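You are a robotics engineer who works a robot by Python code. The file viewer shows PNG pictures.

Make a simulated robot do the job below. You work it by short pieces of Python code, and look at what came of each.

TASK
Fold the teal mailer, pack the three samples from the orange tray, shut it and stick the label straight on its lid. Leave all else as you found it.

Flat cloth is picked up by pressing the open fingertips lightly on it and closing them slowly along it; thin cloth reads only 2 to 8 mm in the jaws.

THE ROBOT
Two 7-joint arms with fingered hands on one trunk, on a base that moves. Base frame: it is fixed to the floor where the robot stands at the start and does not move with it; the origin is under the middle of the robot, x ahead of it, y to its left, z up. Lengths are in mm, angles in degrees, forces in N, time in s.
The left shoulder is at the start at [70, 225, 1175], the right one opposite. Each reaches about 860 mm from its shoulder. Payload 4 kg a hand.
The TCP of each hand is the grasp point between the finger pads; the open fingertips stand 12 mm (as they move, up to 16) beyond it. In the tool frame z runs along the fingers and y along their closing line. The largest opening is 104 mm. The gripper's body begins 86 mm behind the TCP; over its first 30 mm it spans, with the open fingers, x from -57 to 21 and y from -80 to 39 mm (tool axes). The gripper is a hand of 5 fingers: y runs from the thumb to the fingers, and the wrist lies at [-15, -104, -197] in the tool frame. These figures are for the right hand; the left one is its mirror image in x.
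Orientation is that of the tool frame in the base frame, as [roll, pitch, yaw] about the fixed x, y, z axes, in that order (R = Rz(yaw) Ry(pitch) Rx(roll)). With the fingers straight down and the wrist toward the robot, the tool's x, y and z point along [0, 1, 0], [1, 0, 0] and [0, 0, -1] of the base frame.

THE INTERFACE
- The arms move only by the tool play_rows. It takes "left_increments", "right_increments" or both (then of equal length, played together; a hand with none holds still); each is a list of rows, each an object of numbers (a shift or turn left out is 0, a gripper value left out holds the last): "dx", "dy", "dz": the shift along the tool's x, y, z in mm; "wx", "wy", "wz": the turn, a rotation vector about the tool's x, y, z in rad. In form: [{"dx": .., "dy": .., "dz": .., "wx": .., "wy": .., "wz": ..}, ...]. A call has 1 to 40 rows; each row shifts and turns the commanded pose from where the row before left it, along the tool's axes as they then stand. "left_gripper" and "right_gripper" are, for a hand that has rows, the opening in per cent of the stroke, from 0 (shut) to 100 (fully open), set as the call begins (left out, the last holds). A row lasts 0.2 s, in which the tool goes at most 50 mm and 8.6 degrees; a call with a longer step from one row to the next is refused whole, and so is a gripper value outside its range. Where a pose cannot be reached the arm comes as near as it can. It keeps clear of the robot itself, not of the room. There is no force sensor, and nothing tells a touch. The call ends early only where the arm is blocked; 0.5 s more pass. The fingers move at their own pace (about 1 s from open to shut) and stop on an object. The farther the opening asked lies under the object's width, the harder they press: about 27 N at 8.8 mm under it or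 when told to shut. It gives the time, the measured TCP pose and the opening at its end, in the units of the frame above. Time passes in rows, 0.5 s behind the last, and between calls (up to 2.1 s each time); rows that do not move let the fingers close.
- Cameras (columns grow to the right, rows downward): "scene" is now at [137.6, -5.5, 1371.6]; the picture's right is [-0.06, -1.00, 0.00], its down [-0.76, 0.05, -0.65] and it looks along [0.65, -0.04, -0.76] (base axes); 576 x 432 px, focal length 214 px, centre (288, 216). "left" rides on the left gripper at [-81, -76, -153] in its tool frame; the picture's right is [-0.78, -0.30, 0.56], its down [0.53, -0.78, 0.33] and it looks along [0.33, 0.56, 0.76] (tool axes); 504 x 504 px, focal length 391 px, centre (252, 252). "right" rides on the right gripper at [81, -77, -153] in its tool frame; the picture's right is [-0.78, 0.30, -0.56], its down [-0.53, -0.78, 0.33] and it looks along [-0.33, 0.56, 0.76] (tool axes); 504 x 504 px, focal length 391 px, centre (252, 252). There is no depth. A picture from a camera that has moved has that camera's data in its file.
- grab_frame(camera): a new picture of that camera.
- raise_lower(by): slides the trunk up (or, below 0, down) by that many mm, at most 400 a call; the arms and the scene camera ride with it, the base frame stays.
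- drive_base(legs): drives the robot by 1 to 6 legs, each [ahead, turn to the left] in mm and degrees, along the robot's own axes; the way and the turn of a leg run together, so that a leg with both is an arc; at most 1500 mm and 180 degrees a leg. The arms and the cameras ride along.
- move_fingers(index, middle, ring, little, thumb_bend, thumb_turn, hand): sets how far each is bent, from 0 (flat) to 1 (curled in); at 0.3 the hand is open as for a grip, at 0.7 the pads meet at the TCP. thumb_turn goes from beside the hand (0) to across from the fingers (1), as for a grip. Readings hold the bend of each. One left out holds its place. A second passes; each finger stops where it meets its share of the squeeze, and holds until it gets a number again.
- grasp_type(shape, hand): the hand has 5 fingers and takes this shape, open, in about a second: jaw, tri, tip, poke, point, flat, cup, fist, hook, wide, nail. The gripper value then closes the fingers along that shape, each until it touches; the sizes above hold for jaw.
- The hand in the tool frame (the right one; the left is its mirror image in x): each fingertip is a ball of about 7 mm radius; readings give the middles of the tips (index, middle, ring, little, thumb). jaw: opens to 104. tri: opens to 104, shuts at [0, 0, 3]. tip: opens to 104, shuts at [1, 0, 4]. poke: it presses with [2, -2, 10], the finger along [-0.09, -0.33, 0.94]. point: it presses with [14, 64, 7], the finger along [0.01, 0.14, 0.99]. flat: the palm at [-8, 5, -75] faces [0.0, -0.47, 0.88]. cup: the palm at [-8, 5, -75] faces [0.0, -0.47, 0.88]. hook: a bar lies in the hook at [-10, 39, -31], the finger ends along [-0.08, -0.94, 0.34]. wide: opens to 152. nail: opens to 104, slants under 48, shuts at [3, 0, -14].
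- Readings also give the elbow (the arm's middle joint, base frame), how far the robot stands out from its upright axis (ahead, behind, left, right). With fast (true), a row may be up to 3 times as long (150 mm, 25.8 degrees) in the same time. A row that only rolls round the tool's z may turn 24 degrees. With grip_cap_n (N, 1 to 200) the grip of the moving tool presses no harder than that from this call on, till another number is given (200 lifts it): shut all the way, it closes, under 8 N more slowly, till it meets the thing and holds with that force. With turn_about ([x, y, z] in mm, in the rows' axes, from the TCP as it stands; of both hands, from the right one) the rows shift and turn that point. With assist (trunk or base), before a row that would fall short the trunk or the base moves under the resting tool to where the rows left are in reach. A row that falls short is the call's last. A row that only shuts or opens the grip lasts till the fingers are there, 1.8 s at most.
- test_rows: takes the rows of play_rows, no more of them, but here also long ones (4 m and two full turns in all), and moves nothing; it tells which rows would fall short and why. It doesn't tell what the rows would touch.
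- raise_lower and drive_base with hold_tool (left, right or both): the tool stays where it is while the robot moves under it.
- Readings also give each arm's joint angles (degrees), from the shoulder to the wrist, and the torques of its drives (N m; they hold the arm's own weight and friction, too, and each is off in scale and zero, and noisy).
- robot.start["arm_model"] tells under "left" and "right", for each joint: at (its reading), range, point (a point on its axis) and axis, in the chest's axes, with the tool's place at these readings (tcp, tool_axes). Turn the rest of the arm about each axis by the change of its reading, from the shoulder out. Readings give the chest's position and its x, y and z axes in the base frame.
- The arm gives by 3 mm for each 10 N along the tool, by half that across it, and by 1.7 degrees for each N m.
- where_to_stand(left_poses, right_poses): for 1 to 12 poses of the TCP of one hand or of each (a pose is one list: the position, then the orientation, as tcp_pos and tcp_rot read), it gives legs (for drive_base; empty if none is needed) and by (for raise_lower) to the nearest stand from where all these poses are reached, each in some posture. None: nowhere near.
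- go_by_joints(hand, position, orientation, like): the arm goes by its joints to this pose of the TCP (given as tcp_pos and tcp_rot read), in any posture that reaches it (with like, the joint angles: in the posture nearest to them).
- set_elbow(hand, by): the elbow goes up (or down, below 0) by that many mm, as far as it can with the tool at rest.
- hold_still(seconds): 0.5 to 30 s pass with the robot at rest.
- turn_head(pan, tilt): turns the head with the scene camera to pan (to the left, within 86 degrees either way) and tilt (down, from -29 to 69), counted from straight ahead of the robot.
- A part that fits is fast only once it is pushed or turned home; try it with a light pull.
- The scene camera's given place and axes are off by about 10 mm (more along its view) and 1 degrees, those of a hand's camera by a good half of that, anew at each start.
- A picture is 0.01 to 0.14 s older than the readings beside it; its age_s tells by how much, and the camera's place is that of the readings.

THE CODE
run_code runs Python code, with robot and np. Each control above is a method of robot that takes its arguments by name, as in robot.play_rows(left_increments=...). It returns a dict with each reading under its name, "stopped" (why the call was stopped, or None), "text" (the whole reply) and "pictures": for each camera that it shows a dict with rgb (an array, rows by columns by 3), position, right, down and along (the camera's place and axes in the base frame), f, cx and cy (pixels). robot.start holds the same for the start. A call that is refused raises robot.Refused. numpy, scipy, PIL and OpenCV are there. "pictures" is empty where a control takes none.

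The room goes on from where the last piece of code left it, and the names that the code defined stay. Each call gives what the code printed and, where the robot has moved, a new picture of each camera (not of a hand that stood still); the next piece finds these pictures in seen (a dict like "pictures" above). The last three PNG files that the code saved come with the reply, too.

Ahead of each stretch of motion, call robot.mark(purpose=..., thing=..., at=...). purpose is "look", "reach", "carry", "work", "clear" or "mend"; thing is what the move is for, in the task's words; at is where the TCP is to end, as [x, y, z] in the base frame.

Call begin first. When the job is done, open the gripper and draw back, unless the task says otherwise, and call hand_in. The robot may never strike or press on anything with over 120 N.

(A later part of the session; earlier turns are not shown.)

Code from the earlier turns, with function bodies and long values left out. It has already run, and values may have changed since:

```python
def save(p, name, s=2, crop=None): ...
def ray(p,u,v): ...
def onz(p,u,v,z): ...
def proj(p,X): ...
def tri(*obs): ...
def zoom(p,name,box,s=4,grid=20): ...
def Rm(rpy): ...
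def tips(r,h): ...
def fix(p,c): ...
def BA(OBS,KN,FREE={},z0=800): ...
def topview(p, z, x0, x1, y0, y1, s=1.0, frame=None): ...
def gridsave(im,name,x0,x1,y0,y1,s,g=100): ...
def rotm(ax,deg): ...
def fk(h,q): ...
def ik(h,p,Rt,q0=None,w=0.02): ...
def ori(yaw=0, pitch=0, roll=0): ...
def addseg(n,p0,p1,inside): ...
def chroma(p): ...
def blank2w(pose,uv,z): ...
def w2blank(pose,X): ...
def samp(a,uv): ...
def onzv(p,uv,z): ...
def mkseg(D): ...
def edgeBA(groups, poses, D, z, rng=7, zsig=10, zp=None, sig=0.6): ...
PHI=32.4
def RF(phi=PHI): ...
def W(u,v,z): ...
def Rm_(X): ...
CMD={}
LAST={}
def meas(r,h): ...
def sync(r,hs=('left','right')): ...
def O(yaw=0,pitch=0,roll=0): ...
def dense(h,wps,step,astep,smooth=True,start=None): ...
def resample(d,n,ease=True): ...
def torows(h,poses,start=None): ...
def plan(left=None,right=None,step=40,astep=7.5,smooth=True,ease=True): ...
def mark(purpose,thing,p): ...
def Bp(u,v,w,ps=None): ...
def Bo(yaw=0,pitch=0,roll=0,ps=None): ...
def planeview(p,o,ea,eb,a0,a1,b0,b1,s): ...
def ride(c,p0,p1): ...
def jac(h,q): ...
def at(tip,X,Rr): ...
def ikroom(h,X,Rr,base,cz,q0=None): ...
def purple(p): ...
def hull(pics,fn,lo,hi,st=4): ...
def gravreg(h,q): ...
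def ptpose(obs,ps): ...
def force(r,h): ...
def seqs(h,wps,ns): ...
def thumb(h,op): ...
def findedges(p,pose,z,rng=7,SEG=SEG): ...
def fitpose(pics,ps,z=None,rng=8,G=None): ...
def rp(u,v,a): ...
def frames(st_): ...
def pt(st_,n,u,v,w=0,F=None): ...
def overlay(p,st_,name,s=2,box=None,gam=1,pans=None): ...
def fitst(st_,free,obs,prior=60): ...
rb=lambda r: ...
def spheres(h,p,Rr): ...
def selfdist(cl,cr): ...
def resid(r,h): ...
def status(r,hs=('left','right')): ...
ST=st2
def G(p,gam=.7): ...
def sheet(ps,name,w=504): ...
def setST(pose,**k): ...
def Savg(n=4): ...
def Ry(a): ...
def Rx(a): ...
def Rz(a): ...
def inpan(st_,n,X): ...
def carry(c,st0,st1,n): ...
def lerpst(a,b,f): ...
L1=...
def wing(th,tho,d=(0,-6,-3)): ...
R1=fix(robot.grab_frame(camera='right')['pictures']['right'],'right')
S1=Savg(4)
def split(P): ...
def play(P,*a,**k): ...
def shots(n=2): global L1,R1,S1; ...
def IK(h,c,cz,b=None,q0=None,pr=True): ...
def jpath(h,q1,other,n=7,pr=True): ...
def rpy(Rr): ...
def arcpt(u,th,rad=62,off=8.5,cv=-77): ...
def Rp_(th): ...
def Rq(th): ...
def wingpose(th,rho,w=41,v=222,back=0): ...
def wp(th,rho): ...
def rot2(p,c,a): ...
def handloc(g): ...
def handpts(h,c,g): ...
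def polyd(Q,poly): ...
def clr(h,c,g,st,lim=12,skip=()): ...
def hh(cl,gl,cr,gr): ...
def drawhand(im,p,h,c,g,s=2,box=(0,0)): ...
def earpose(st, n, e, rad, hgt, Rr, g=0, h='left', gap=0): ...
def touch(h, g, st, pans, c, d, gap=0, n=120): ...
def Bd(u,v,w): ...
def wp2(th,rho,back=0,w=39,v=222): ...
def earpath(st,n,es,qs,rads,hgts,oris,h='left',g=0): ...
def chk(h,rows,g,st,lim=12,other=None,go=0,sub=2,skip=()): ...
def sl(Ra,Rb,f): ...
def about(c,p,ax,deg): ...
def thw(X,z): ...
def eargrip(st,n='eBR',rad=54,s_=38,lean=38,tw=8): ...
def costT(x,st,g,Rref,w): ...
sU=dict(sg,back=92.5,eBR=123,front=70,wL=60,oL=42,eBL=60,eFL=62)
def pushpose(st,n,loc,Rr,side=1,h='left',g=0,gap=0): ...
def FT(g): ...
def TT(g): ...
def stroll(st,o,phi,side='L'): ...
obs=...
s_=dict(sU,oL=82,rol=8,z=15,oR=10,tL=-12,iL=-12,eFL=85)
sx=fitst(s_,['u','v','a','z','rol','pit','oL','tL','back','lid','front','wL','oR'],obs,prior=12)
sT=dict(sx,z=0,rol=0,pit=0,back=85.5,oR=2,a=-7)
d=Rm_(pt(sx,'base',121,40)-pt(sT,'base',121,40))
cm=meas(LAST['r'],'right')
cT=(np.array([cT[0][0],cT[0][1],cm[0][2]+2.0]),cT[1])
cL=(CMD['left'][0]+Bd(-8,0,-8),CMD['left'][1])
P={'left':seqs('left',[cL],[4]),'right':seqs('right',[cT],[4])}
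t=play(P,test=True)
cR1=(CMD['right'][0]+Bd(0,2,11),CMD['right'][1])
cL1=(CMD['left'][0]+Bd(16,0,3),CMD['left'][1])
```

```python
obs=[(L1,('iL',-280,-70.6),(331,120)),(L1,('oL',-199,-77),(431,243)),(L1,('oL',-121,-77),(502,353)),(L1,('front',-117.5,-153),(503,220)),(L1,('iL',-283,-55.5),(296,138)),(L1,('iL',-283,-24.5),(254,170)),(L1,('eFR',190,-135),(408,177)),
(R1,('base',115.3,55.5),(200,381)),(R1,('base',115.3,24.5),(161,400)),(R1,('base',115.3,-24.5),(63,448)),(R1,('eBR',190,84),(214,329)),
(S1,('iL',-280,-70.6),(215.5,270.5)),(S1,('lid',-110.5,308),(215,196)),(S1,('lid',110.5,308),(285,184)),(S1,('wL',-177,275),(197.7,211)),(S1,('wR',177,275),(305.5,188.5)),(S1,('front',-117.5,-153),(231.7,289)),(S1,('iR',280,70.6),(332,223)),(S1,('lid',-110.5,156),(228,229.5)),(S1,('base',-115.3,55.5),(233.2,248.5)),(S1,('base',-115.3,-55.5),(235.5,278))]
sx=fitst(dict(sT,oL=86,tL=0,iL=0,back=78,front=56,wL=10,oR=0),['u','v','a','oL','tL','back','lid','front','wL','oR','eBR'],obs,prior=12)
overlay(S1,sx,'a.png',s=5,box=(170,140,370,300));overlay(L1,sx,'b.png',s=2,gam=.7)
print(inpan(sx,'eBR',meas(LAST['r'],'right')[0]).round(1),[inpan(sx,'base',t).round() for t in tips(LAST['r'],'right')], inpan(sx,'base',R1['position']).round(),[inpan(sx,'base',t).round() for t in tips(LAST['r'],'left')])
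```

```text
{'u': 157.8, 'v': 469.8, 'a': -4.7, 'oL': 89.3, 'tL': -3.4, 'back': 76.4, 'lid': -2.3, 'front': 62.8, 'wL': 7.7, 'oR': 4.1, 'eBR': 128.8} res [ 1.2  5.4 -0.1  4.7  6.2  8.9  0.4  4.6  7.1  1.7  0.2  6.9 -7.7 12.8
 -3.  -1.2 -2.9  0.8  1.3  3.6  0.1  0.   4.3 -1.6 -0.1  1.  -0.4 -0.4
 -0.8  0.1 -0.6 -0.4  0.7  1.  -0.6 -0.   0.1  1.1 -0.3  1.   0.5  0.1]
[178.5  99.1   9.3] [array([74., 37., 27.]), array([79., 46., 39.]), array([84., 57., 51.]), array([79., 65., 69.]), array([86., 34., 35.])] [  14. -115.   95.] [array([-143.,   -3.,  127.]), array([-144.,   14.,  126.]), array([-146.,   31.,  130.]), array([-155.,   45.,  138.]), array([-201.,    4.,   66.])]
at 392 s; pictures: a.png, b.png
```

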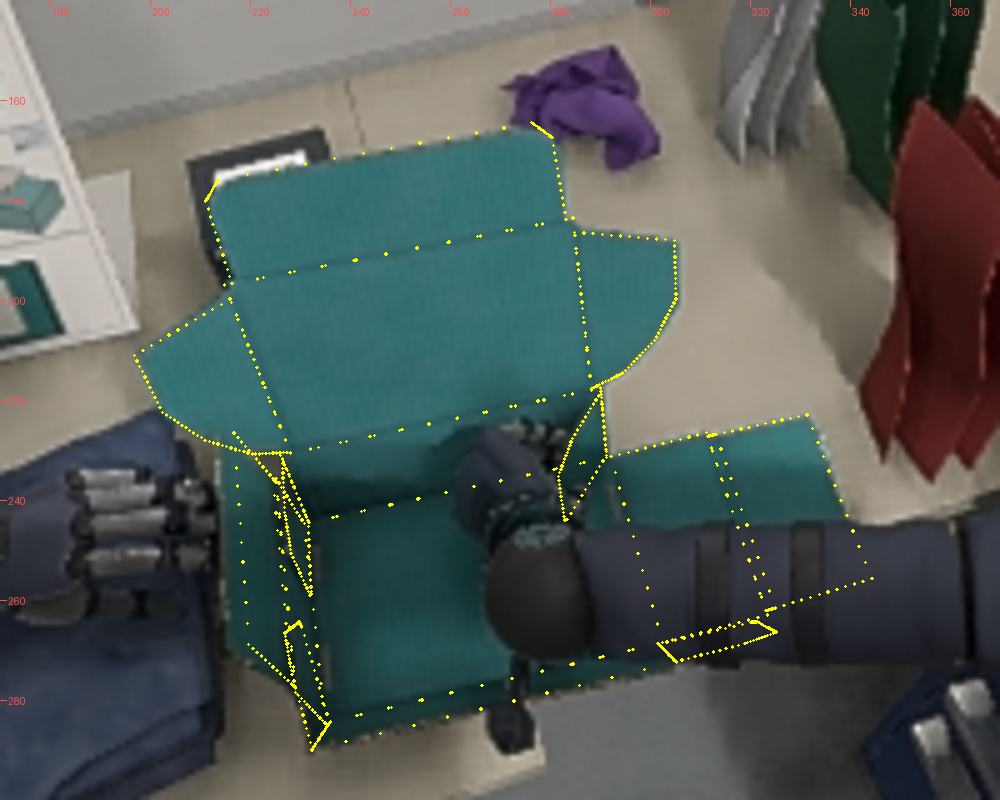

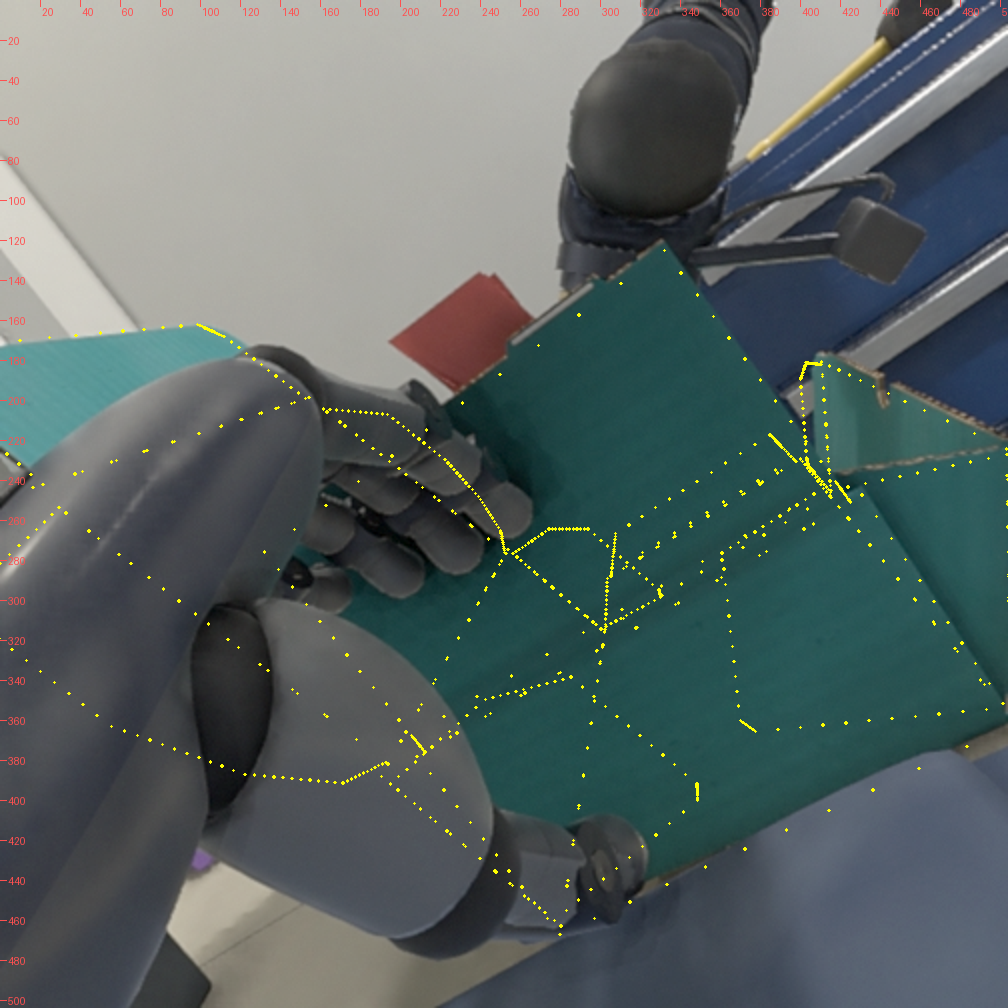

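```python
sV=dict(sx,oL=84,tL=0,iL=0,eFL=88,eBL=88,wL=8)
pose=np.array([*W(sV['u'],sV['v'],0)[:2],sV['a']+PHI]); ST.update(sV)
def rollpose(st,phi,rho,v,Rr,g,o=91):
    s=stroll(st,o,phi); nrm=frames(s)['iL'][0][:,2]
    return touch('left',g,s,['iL'],at(FT(g),pt(s,'iL',-206-rho,v,-30),Rr),nrm),s
def show(c,g,s,cr=None):
    print(s['oL'],s['tL']*2,'tcp',inpan(s,'base',c[0]).round(),'th',inpan(s,'base',c[0]+c[1]@TT(g)).round(),'idx',inpan(s,'base',c[0]+c[1]@FT(g)).round(),clr('left',c,g,s,10),hh(c,g,cr or CMD['right'],0),Rm_(c[0]+c[1]@[15,-104,-197]).round())
cRd=(CMD['right'][0]+Bd(0,-6,-21),CMD['right'][1])
sW=dict(sV,back=92)
C1=[]
for phi,rho,v,yaw,pit in ((-4,52,-22,-72,46),(0,54,-40,-52,44),(12,57,-50,-34,43),(28,60,-52,-20,43),(42,62,-48,-9,43)):
    c,s=rollpose(sW,phi,rho,v,Bo(yaw,pit),88,o=90); C1.append(c); show(c,88,s,cRd)
C2=[]
for phi,rho,v,yaw,pit,rol,fr in ((55,60,-44,-9,48,0,78),(68,58,-36,-10,47,0,90),(88,58,-26,-11,36,6,90),(108,58,-20,-12,24,16,90)):
    c,s=rollpose(dict(sW,front=fr,back=88),phi,rho,v,Bo(yaw,pit,rol),60); C2.append(c); show(c,60,s,cRd)
play({'left':plan(left=C1+C2)['left']},test=True)
```

```text
90 -4.0 tcp [-175.  -29.  101.] th [-209.  -39.   60.] idx [-136.  -22.  136.] {'iL': (0, 'idxT')} (138, 'idxT', 'flange') [-231.  421.  944.]
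90 0.0 tcp [-168.  -61.  106.] th [-196.  -83.   66.] idx [-132.  -40.  139.] {'iL': (0, 'idxT')} (129, 'idx2', 'wrist') [-200.  319.  956.]
90 12.0 tcp [-147.  -81.  110.] th [-168. -112.   71.] idx [-119.  -50.  143.] {'iL': (0, 'idxT')} (112, 'idx2', 'wrist') [-139.  246.  965.]
90 28.0 tcp [-120.  -89.  110.] th [-133. -124.   71.] idx [-100.  -52.  143.] {'iL': (0, 'idxT')} (91, 'idx1', 'wrist') [-71. 206. 964.]
90 42.0 tcp [-97. -88. 105.] th [-103. -125.   66.] idx [-85. -48. 138.] {'front': (3, 'thT'), 'iL': (0, 'idxT')} (72, 'idx0', 'wrist') [-11. 189. 959.]
91 55.0 tcp [-84. -73. 103.] th [-87. -95.  71.] idx [-73. -44. 127.] {'front': (-6, 'thT'), 'iL': (0, 'idxT')} (60, 'idx0', 'wrist') [  3. 198. 938.]
91 68.0 tcp [-77. -65.  91.] th [-81. -88.  60.] idx [-66. -36. 115.] {'front': (2, 'thT'), 'iL': (0, 'idxT')} (56, 'idx0', 'wrist') [  7. 207. 931.]
91 88.0 tcp [-71. -58.  79.] th [-79. -86.  52.] idx [-57. -26.  96.] {'front': (0, 'thT'), 'iL': (0, 'idxT')} (45, 'idx0', 'wrist') [ 24. 226. 959.]
91 108.0 tcp [-71. -55.  67.] th [-84. -87.  48.] idx [-55. -20.  75.] {'front': (0, 'thT'), 'iL': (0, 'midT')} (34, 'palm', 'wrist') [ 55. 247. 984.]
17 rows: every row is in reach
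left fingertips at the last pose, as now bent (base frame): [[441.0, 158.0, 859.0], [435.0, 173.0, 864.0], [430.0, 188.0, 872.0], [422.0, 196.0, 886.0], [362.0, 151.0, 829.0]]
at 392 s; pictures: scene
```

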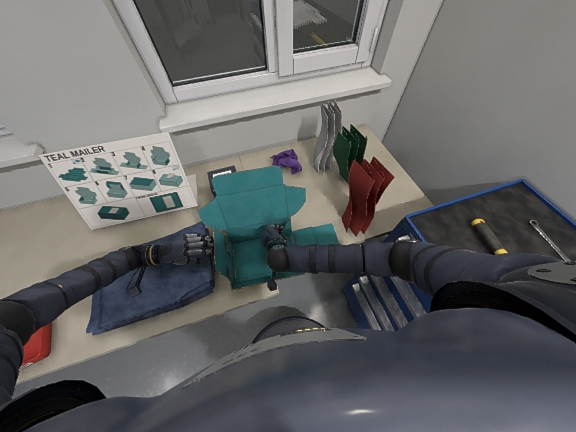

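```python
PL_=plan(left=C1)['left']; n=len(PL_)
PR_=seqs('right',[cRd,cRd],[3,n-3])
mark('work','left side wall of the teal mailer',C1[-1][0])
r=play({'left':PL_,'right':PR_},lg=88)
shots(); st=stroll(sW,90,42)
overlay(S1,st,'a.png',s=5,box=(170,140,370,300));overlay(L1,st,'b.png',s=2,gam=.7);overlay(R1,st,'c.png',s=2,gam=.7)
```

```text
t 394.9 stopped None chest z 1357.8 tilt [-0.0013 -0.0009]
  left room [ 53.  387.2 886.2] err [-0.5 -2.5 -0. ] aerr [0.1 0.2 0.4] F [-1.6 -0.7  0.3] open 92.1 elbow [-228   11 1092] q [-31, 26, -38, 108, 77, 38, -68]
  right room [231.4 499.8 796.5] err [-1.   0.5  2.4] aerr [ 0.7 -0.1  0.3] F [ 1.5  0.4 10.7] open 0.0 elbow [ 456  237 1069] q [27, 16, -83, 84, -19, -66, 22]
at 395 s; pictures: scene, right, left, a.png, b.png, c.png
```

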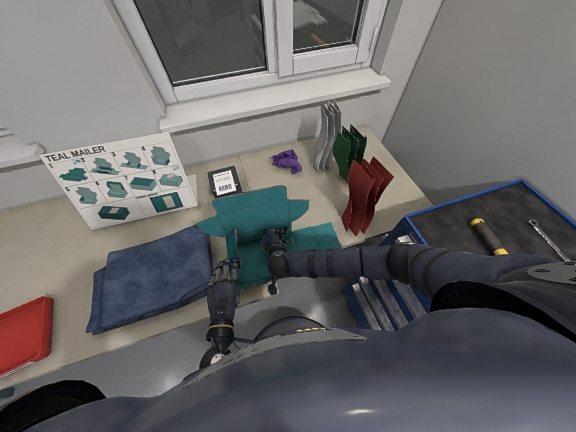

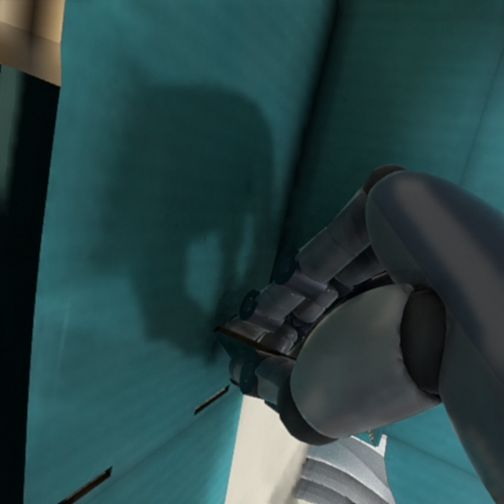

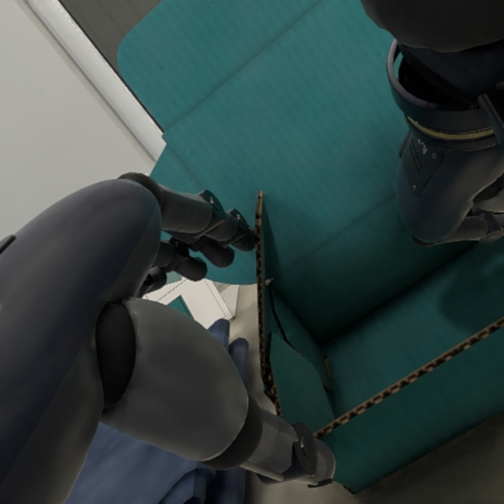

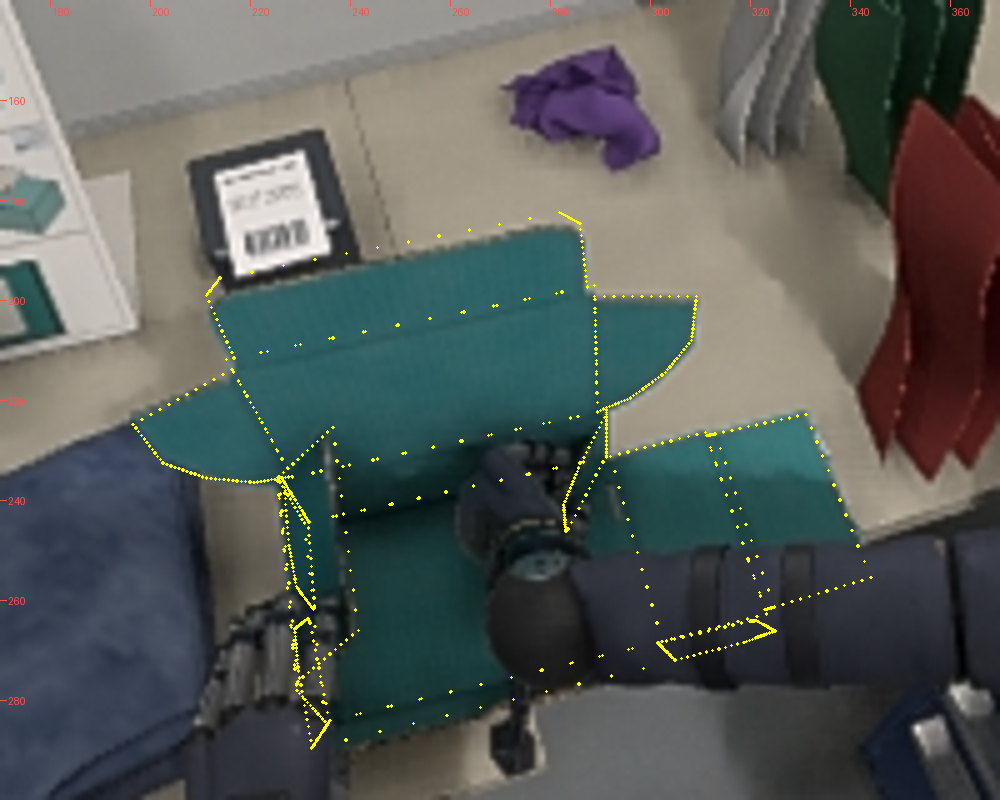

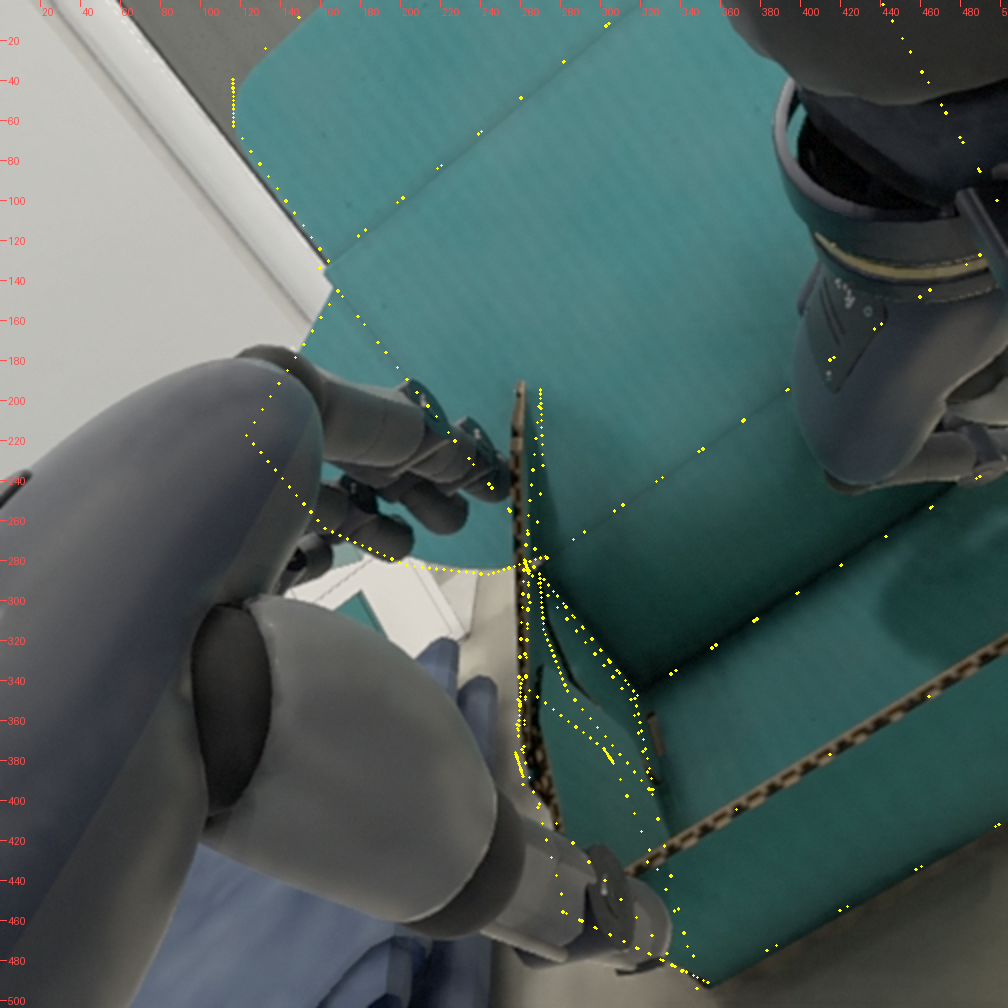

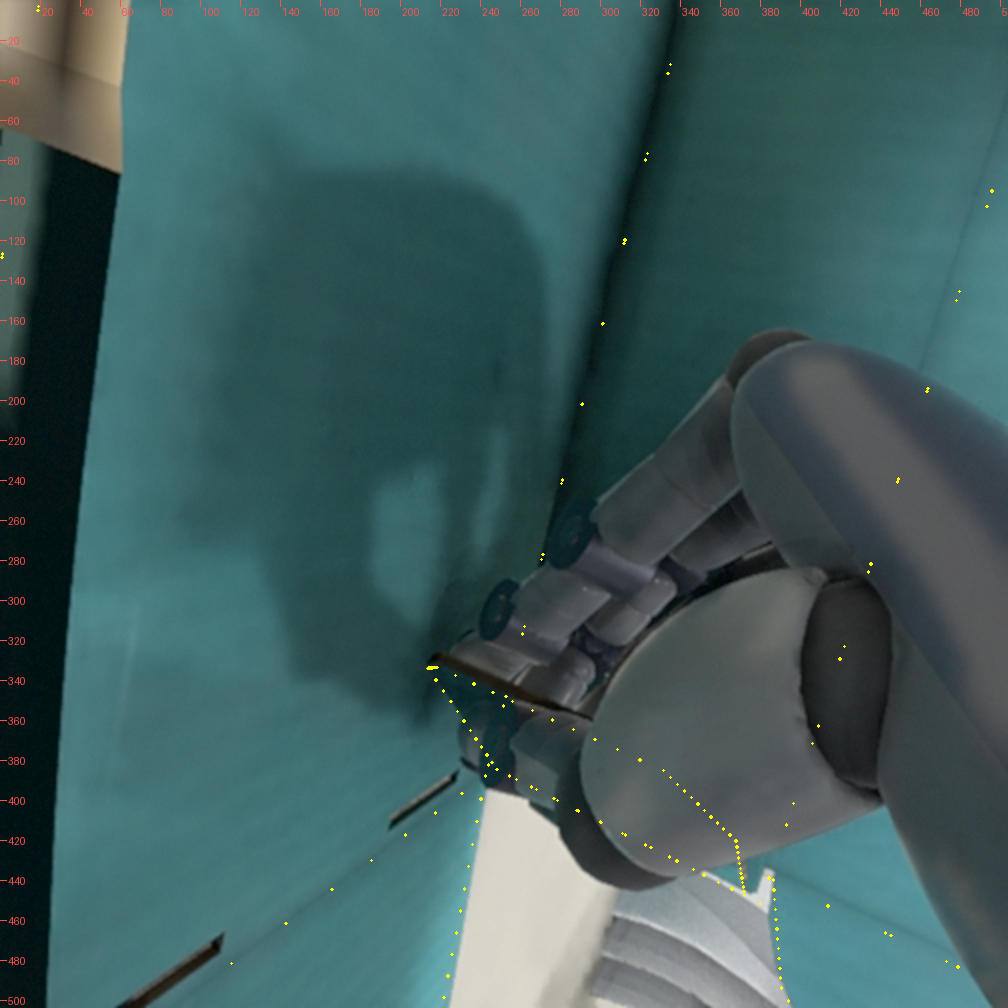

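```python
cRe=(CMD['right'][0]+Bd(0,2,10),CMD['right'][1])
PL_=seqs('left',[C2[:2],C2[2:]],[4,5]); PR_=seqs('right',[cRe,cRe],[3,6])
mark('work','left side wall of the teal mailer',C2[-1][0])
r=play({'left':PL_,'right':PR_},lg=59)
shots(); st=stroll(dict(sW,front=90,back=88),90,108)
overlay(S1,st,'a.png',s=5,box=(170,140,370,300));overlay(L1,st,'b.png',s=2,gam=.7);overlay(R1,st,'c.png',s=2,gam=.7)
```

```text
t 397.2 stopped None chest z 1358.1 tilt [-0.0004 -0.0006]
  left room [ 83.8 419.7 849.6] err [ 1.4 -1.4  1.6] aerr [ 0.2 -0.3  0. ] F [-0.3 -2.5  3.9] open 48.1 elbow [-153   28 1056] q [-25, 13, -35, 108, 119, 38, -130]
  right room [232.4 500.8 801.4] err [-0.2 -0.5 -2.7] aerr [-0.   0.   0.1] F [1.4 0.4 3.4] open 0.0 elbow [ 458  240 1070] q [27, 17, -82, 85, -18, -67, 21]
at 397 s; pictures: scene, right, left, a.png, b.png, c.png
```

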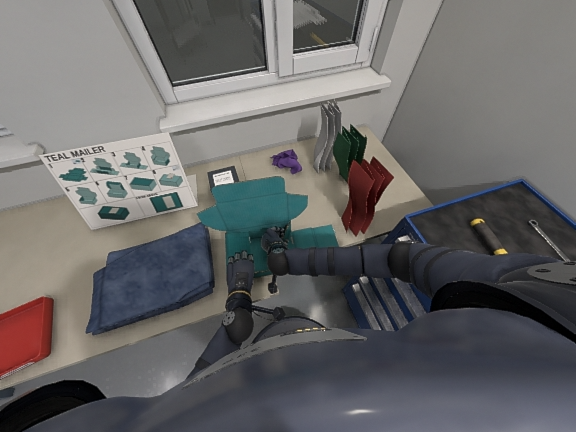

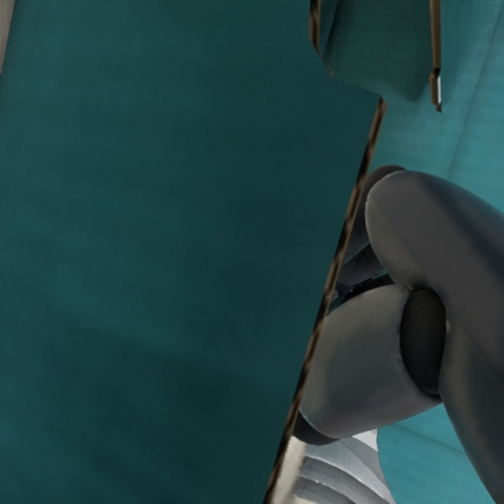

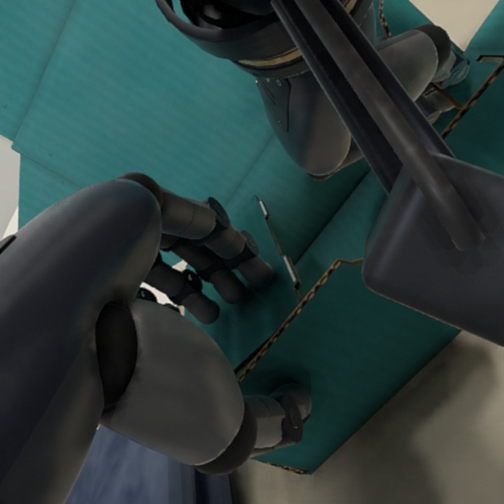

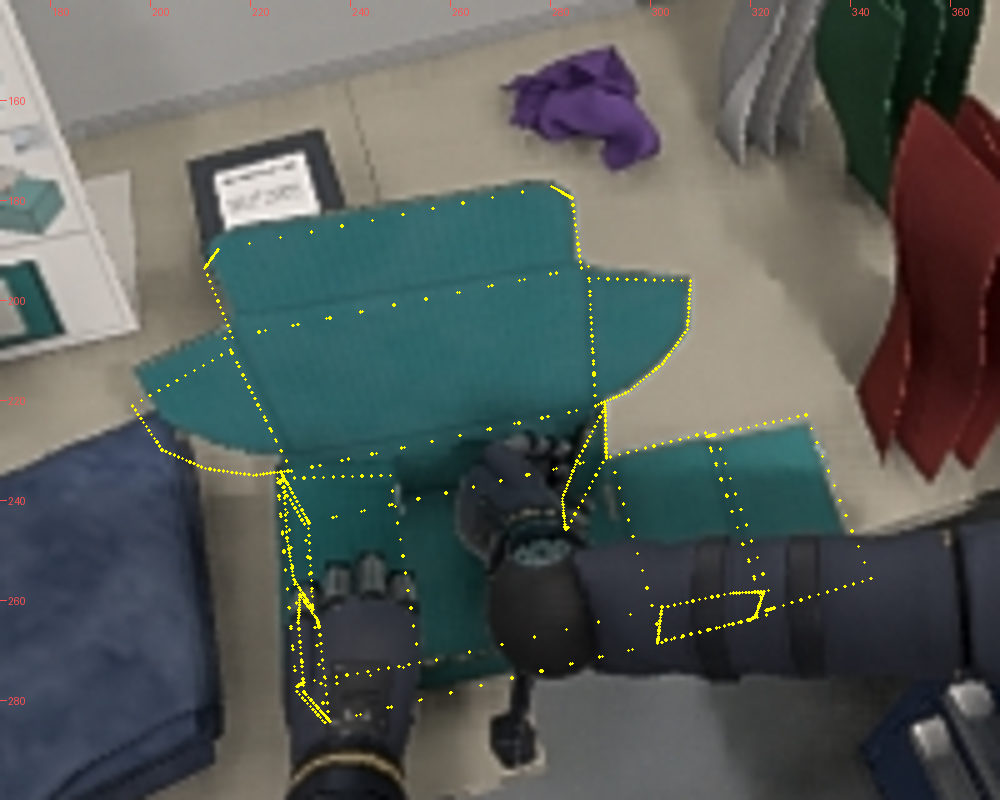

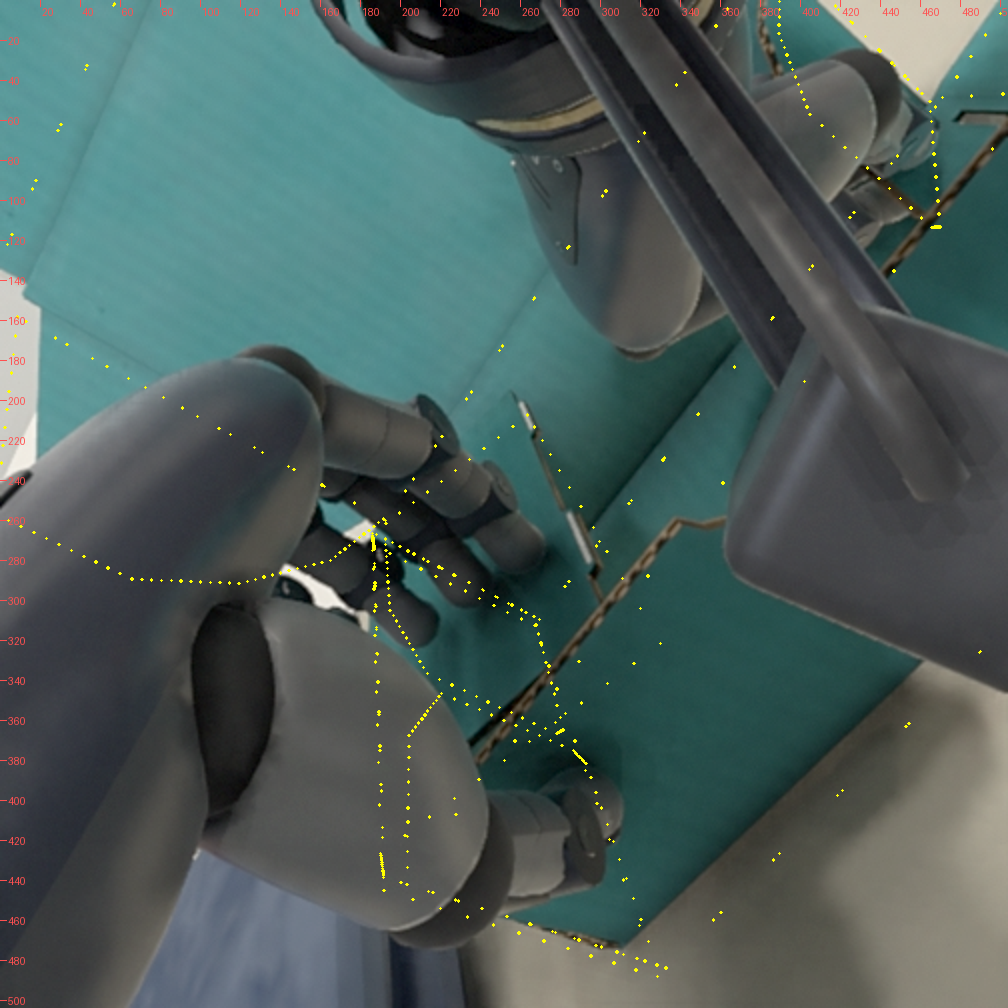

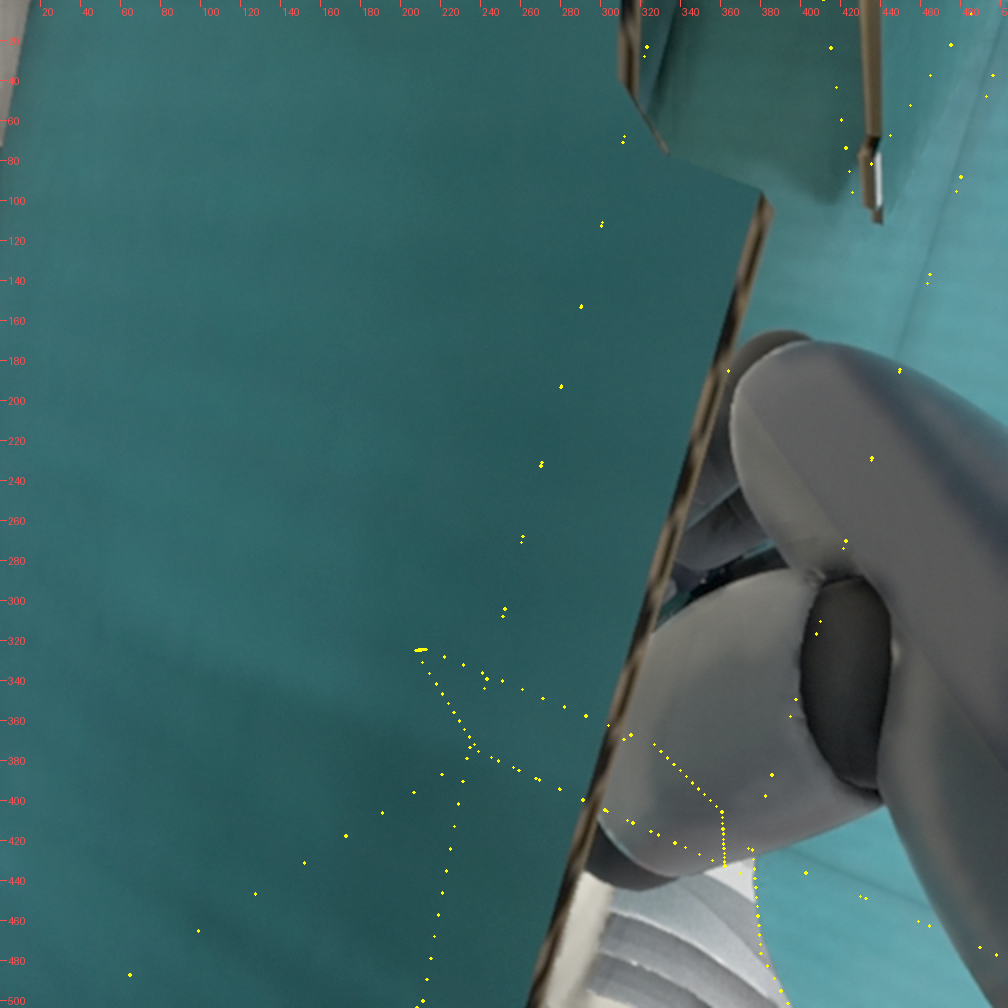

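```python
obs=[(L1,('iL',-280,70.6),(256,195)),(L1,('iL',-280,-70.6),(302,299)),(L1,('front',-11,-153),(337,260)),(L1,('front',-117.5,-77,-3),(311,474)),(L1,('lid',-110.5,308),(11,148)),(L1,('base',115.3,55.5),(478,59)),
(R1,('front',11,-153,-3),(381,97)),(R1,('iL',-283,55.5),(437,103)),
(S1,('lid',-110.5,308),(216,203.5)),(S1,('lid',110.5,308),(288,192.5)),(S1,('wL',-177,275),(197,213.5)),(S1,('wR',177,275),(308.5,195)),(S1,('iR',280,70.6),(332,225)),(S1,('lid',-110.5,156),(227,230)),(S1,('iL',-280,70.6),(248.5,232))]
sx=fitst(stroll(dict(sW,front=90,back=88),90,108),['u','v','a','oL','tL','iL','back','lid','front','wL'],obs,prior=10)
overlay(S1,sx,'a.png',s=5,box=(170,140,370,300));overlay(L1,sx,'b.png',s=2,gam=.7)
r=LAST['r']; print(r['left_bend'],r['left_fingertips']); print([inpan(sx,'base',t).round() for t in tips(r,'left')],[inpan(sx,'iL',t).round() for t in tips(r,'left')])
```

```text
{'u': 153.3, 'v': 480.9, 'a': -7.3, 'oL': 91.9, 'tL': 50.2, 'iL': 50.7, 'back': 99.0, 'lid': -21.4, 'front': 84.2, 'wL': -1.3} res [-0.8  0.4  0.6  6.9  4.4 -1.2  3.5 -3.2 -0.4 -0.6  0.3  1.2  0.5 -0.3
  0.4  2.9 -1.3 -0.7 -1.5 -1.2 -0.6  0.2 -1.2  1.  -1.2 -1.4  0.7  4.4
 -0.6 -0.9]
[0.52, 0.53, 0.56, 0.56, 0.51, 1.0] [[-6.2, 31.9, 4.8], [11.2, 29.6, 4.0], [28.3, 25.9, -0.4], [42.1, 27.4, -12.7], [1.3, -32.3, 2.5]]
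[array([-48., -40.,  75.]), array([-65., -40.,  80.]), array([-81., -42.,  87.]), array([-92., -44., 102.]), array([-71., -97.,  54.])] [array([-271.,  -40.,   -8.]), array([-253.,  -40.,   -8.]), array([-236.,  -42.,  -12.]), array([-222.,  -44.,  -24.]), array([-253.,  -97.,   18.])]
at 397 s; pictures: a.png, b.png
```

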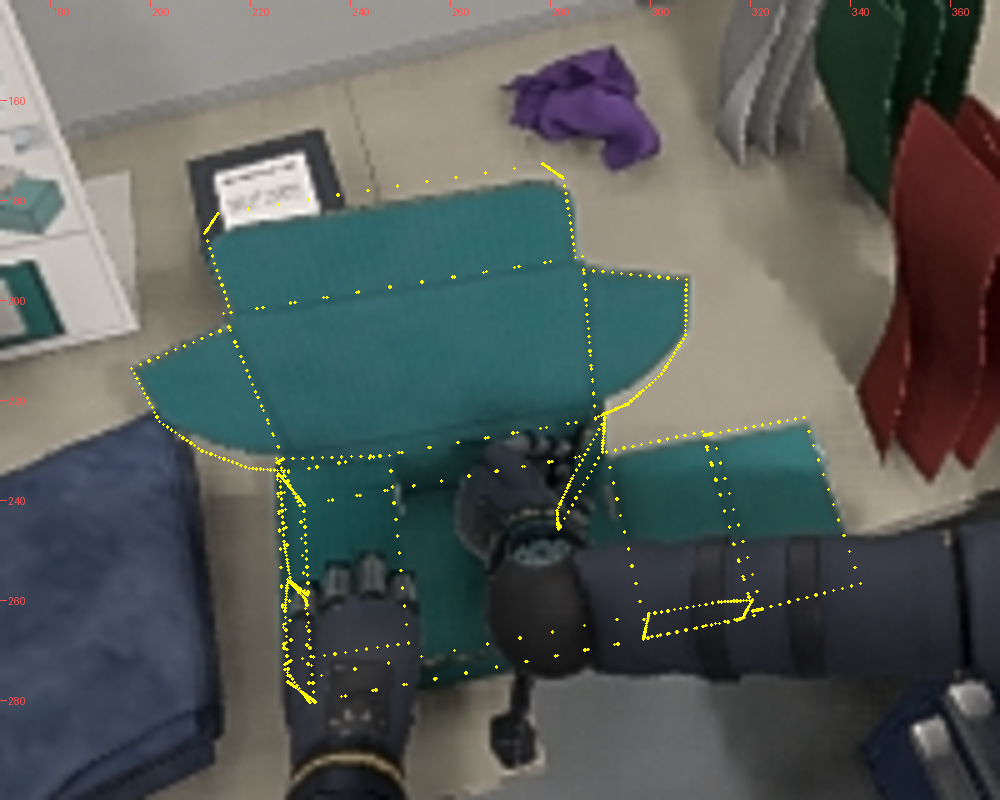

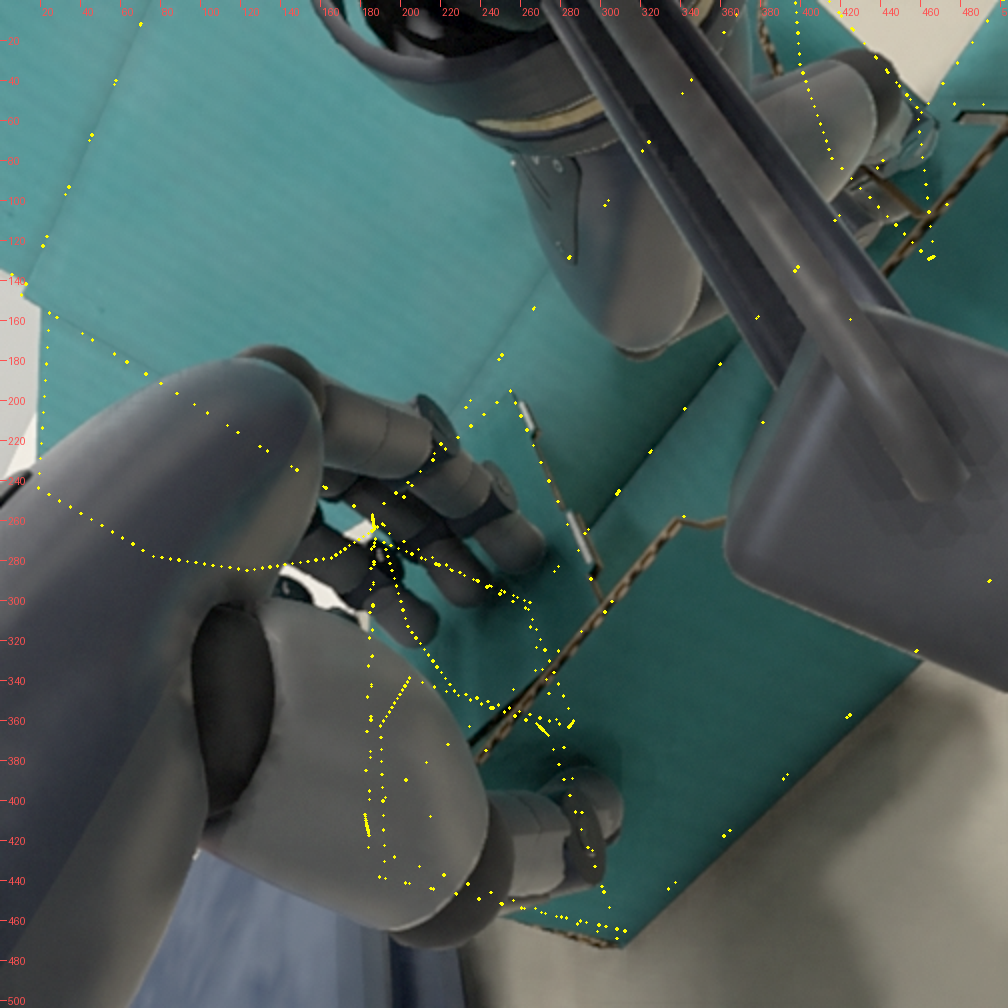

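```python
obs2=obs+[(R1,('front',-117.5,-77,-3),(0,0))][:0]+[(L1,('eBR',190,84),(463,108)),(S1,('lid',110.5,156),(289.5,220))]
sx=fitst(stroll(dict(sW,front=90,back=87,lid=-3),90,108),['u','v','a','oL','tL','iL','back','front','wL'],obs2,prior=10)
overlay(S1,sx,'a.png',s=5,box=(170,140,370,300));overlay(L1,sx,'b.png',s=2,gam=.7)
print([inpan(sx,'base',t).round() for t in tips(r,'left')],[inpan(sx,'iL',t).round() for t in tips(r,'left')])
print(inpan(sx,'eBR',meas(r,'right')[0]).round(1))
```

```text
{'u': 153.8, 'v': 479.2, 'a': -7.6, 'oL': 91.4, 'tL': 50.3, 'iL': 51.0, 'back': 86.7, 'front': 85.0, 'wL': 4.0} res [-0.4  0.5  0.6  9.2  5.1 -1.1  4.3 -1.7 -5.  -4.7  3.6 -0.1  0.4 -0.3
  0.6  2.5 -1.2 -1.4 -1.  -1.6 -0.7  0.1 -1.  -0.1 -0.7 -0.8  0.8  0.3
 -0.5 -0.6 -9.1  9.1 -0.9  0.2]
[array([-48., -39.,  75.]), array([-65., -39.,  80.]), array([-82., -41.,  87.]), array([-92., -43., 102.]), array([-71., -95.,  54.])] [array([-271.,  -39.,   -8.]), array([-254.,  -39.,   -8.]), array([-236.,  -41.,  -11.]), array([-222.,  -43.,  -24.]), array([-253.,  -95.,   18.])]
[180.1  94.8   4.1]
at 397 s; pictures: a.png, b.png
```

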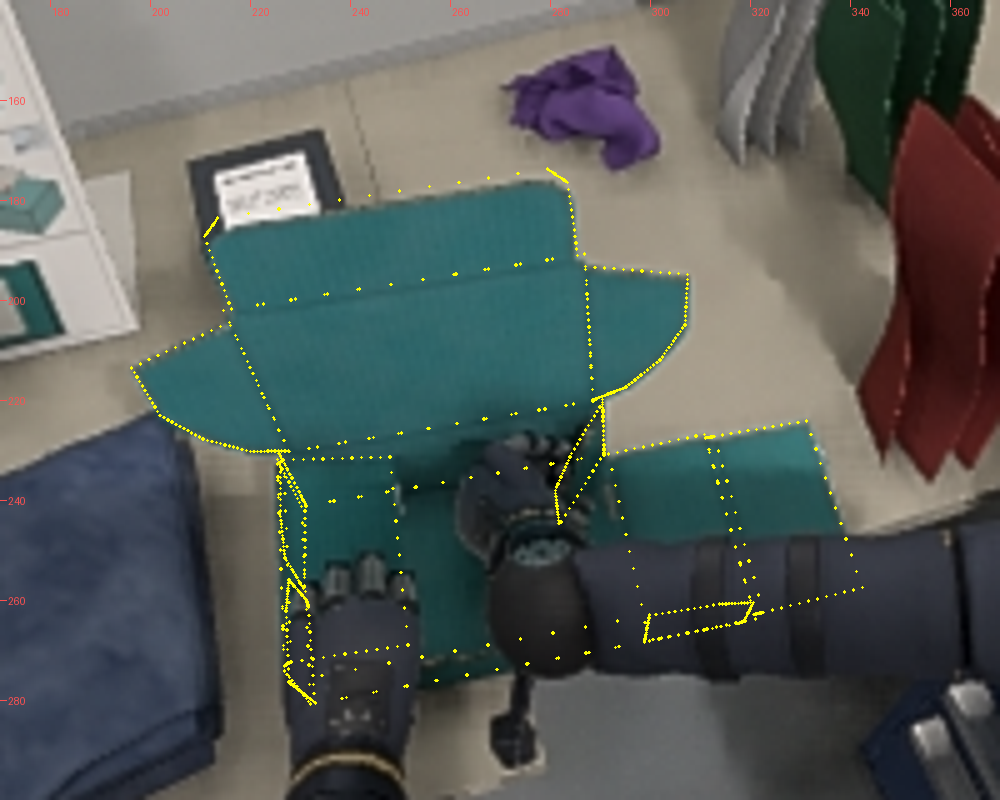

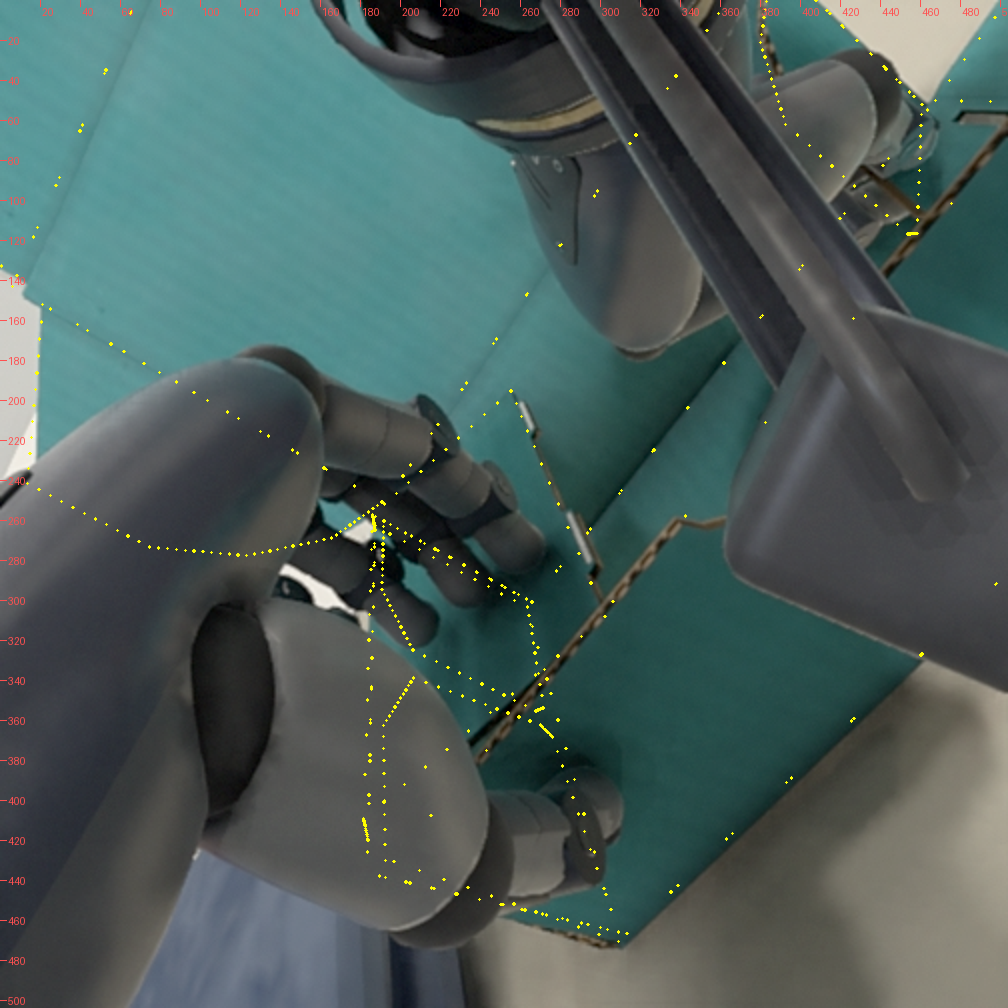

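```python
sx.update(v=sx['v']-2.0); pose=np.array([*W(sx['u'],sx['v'],0)[:2],sx['a']+PHI]); ST.update(sx)
sY=dict(sx,front=80)
D1=[]
for phi,rho,v,yaw,pit,rol in ((106,60,-38,-22,20,15),(112,56,-40,-40,15,12),(116,55,-38,-58,12,8),(117,55,-32,-74,11,3),(117,55,-26,-88,11,0)):
    c,s=rollpose(sY,phi,rho,v,Bo(yaw,pit,rol),78); D1.append(c); show(c,78,s)
D2=[]
for phi,rho,g,pit in ((120,55,54,12),(148,49,36,1),(176,42,12,0)):
    c,s=rollpose(sY,phi,rho,-24,Bo(-90,pit),g,o=90); D2.append(c); show(c,g,s)
P=plan(left=D1)['left']; print(len(P)); chk('left',P,lambda i:min(78,58+12*i),stroll(sY,91,112),lim=6,skip=('iL',))
play({'left':P+D2},test=True)
```

```text
91 106.0 tcp [-79. -78.  66.] th [-100. -117.   47.] idx [-53. -38.  76.] {'iL': (0, 'midT')} (50, 'idx2', 'palm') [  5. 255. 996.]
91 112.0 tcp [-93. -72.  66.] th [-125. -104.   50.] idx [-57. -40.  72.] {'front': (10, 'thT'), 'iL': (0, 'midT')} (54, 'idx2', 'palm') [ -47.  302. 1010.]
91 116.0 tcp [-102.  -58.   65.] th [-143.  -81.   51.] idx [-59. -38.  68.] {'iL': (0, 'midT')} (54, 'idx2', 'palm') [ -82.  367. 1017.]
91 117.0 tcp [-107.  -39.   63.] th [-152.  -51.   50.] idx [-59. -32.  67.] {'iL': (0, 'midT')} (51, 'mid2', 'palm') [ -96.  438. 1018.]
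91 117.0 tcp [-107.  -22.   62.] th [-154.  -23.   49.] idx [-60. -26.  66.] {'iL': (0, 'midT')} (46, 'mid2', 'palm') [ -93.  498. 1017.]
90 120.0 tcp [-97. -18.  63.] th [-131.  -18.   51.] idx [-61. -24.  64.] {'eFL': (4, 'thT'), 'oL': (0, 'thT'), 'tL': (7, 'th1'), 'iL': (0, 'idxT')} (44, 'ring2', 'idx0') [ -84.  506. 1015.]
90 148.0 tcp [-68. -18.  72.] th [-95. -18.  68.] idx [-43. -24.  67.] {'tL': (6, 'th2'), 'iL': (0, 'thT')} (16, 'mid1', 'palm') [ -21.  497. 1049.]
90 176.0 tcp [-72. -18.  45.] th [-86. -18.  41.] idx [-59. -24.  40.] {'eFL': (9, 'th1'), 'oL': (10, 'th1'), 'tL': (1, 'th1'), 'iL': (0, 'th1')} (19, 'ring1', 'idx0') [ -21.  498. 1023.]
12
0 [-67 -68  67] {'front': (3, 'thT')}  wrist [ 41 248 988]
1 [-76 -75  67] {}  wrist [ 13 254 994]
2 [-83 -76  66] {}  wrist [ -12  268 1000]
3 [-89 -73  66] {}  wrist [ -33  287 1006]
4 [-94 -70  66] {}  wrist [ -52  310 1011]
5 [-98 -64  65] {}  wrist [ -67  335 1014]
6 [-102  -58   65] {}  wrist [ -79  361 1017]
7 [-104  -51   64] {}  wrist [ -88  391 1018]
8 [-106  -43   64] {}  wrist [ -94  423 1019]
9 [-107  -35   63] {}  wrist [ -96  454 1018]
10 [-107  -26   62] {}  wrist [ -95  485 1017]
11 [-107  -22   62] {}  wrist [ -93  498 1017]
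16 rows: every row is in reach
left fingertips at the last pose, as now bent (base frame): [[445.0, 154.0, 822.0], [461.0, 161.0, 822.0], [475.0, 172.0, 826.0], [488.0, 176.0, 838.0], [426.0, 213.0, 823.0]]
at 397 s; pictures: scene
```

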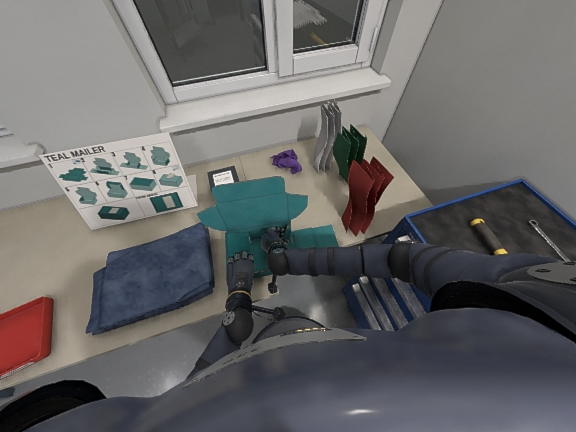

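```python
mark('work','left side wall of the teal mailer',D1[-1][0])
r=play({'left':P},lg=78); status(r,['right']); print(r['left_bend'])
shots(); st=stroll(sY,90,117)
overlay(S1,st,'a.png',s=5,box=(170,140,370,300));overlay(L1,st,'b.png',s=2,gam=.7);overlay(R1,st,'c.png',s=2,gam=.7)
```

```text
t 400.1 stopped None chest z 1358.4 tilt [-0.0003 -0.0002]
  left room [ 44.8 469.5 843.3] err [ 0.4 -0.5  0.3] aerr [ 0.3 -0.3  0.1] F [-1.6  0.1  4. ] open 81.0 elbow [-275  375 1238] q [64, 44, -117, 86, 152, -25, -108]
t 400.1 stopped None chest z 1358.4 tilt [-0.0003 -0.0002]
  right room [231.9 499.8 802.7] err [-0.7 -1.6 -1.4] aerr [-0.   0.   0.1] F [ 0.  -0.9  3.1] open 0.0 elbow [ 458  240 1070] q [27, 17, -82, 85, -18, -67, 21]
[0.39, 0.39, 0.39, 0.42, 0.39, 0.99]
at 400 s; pictures: scene, left, a.png, b.png, c.png
```

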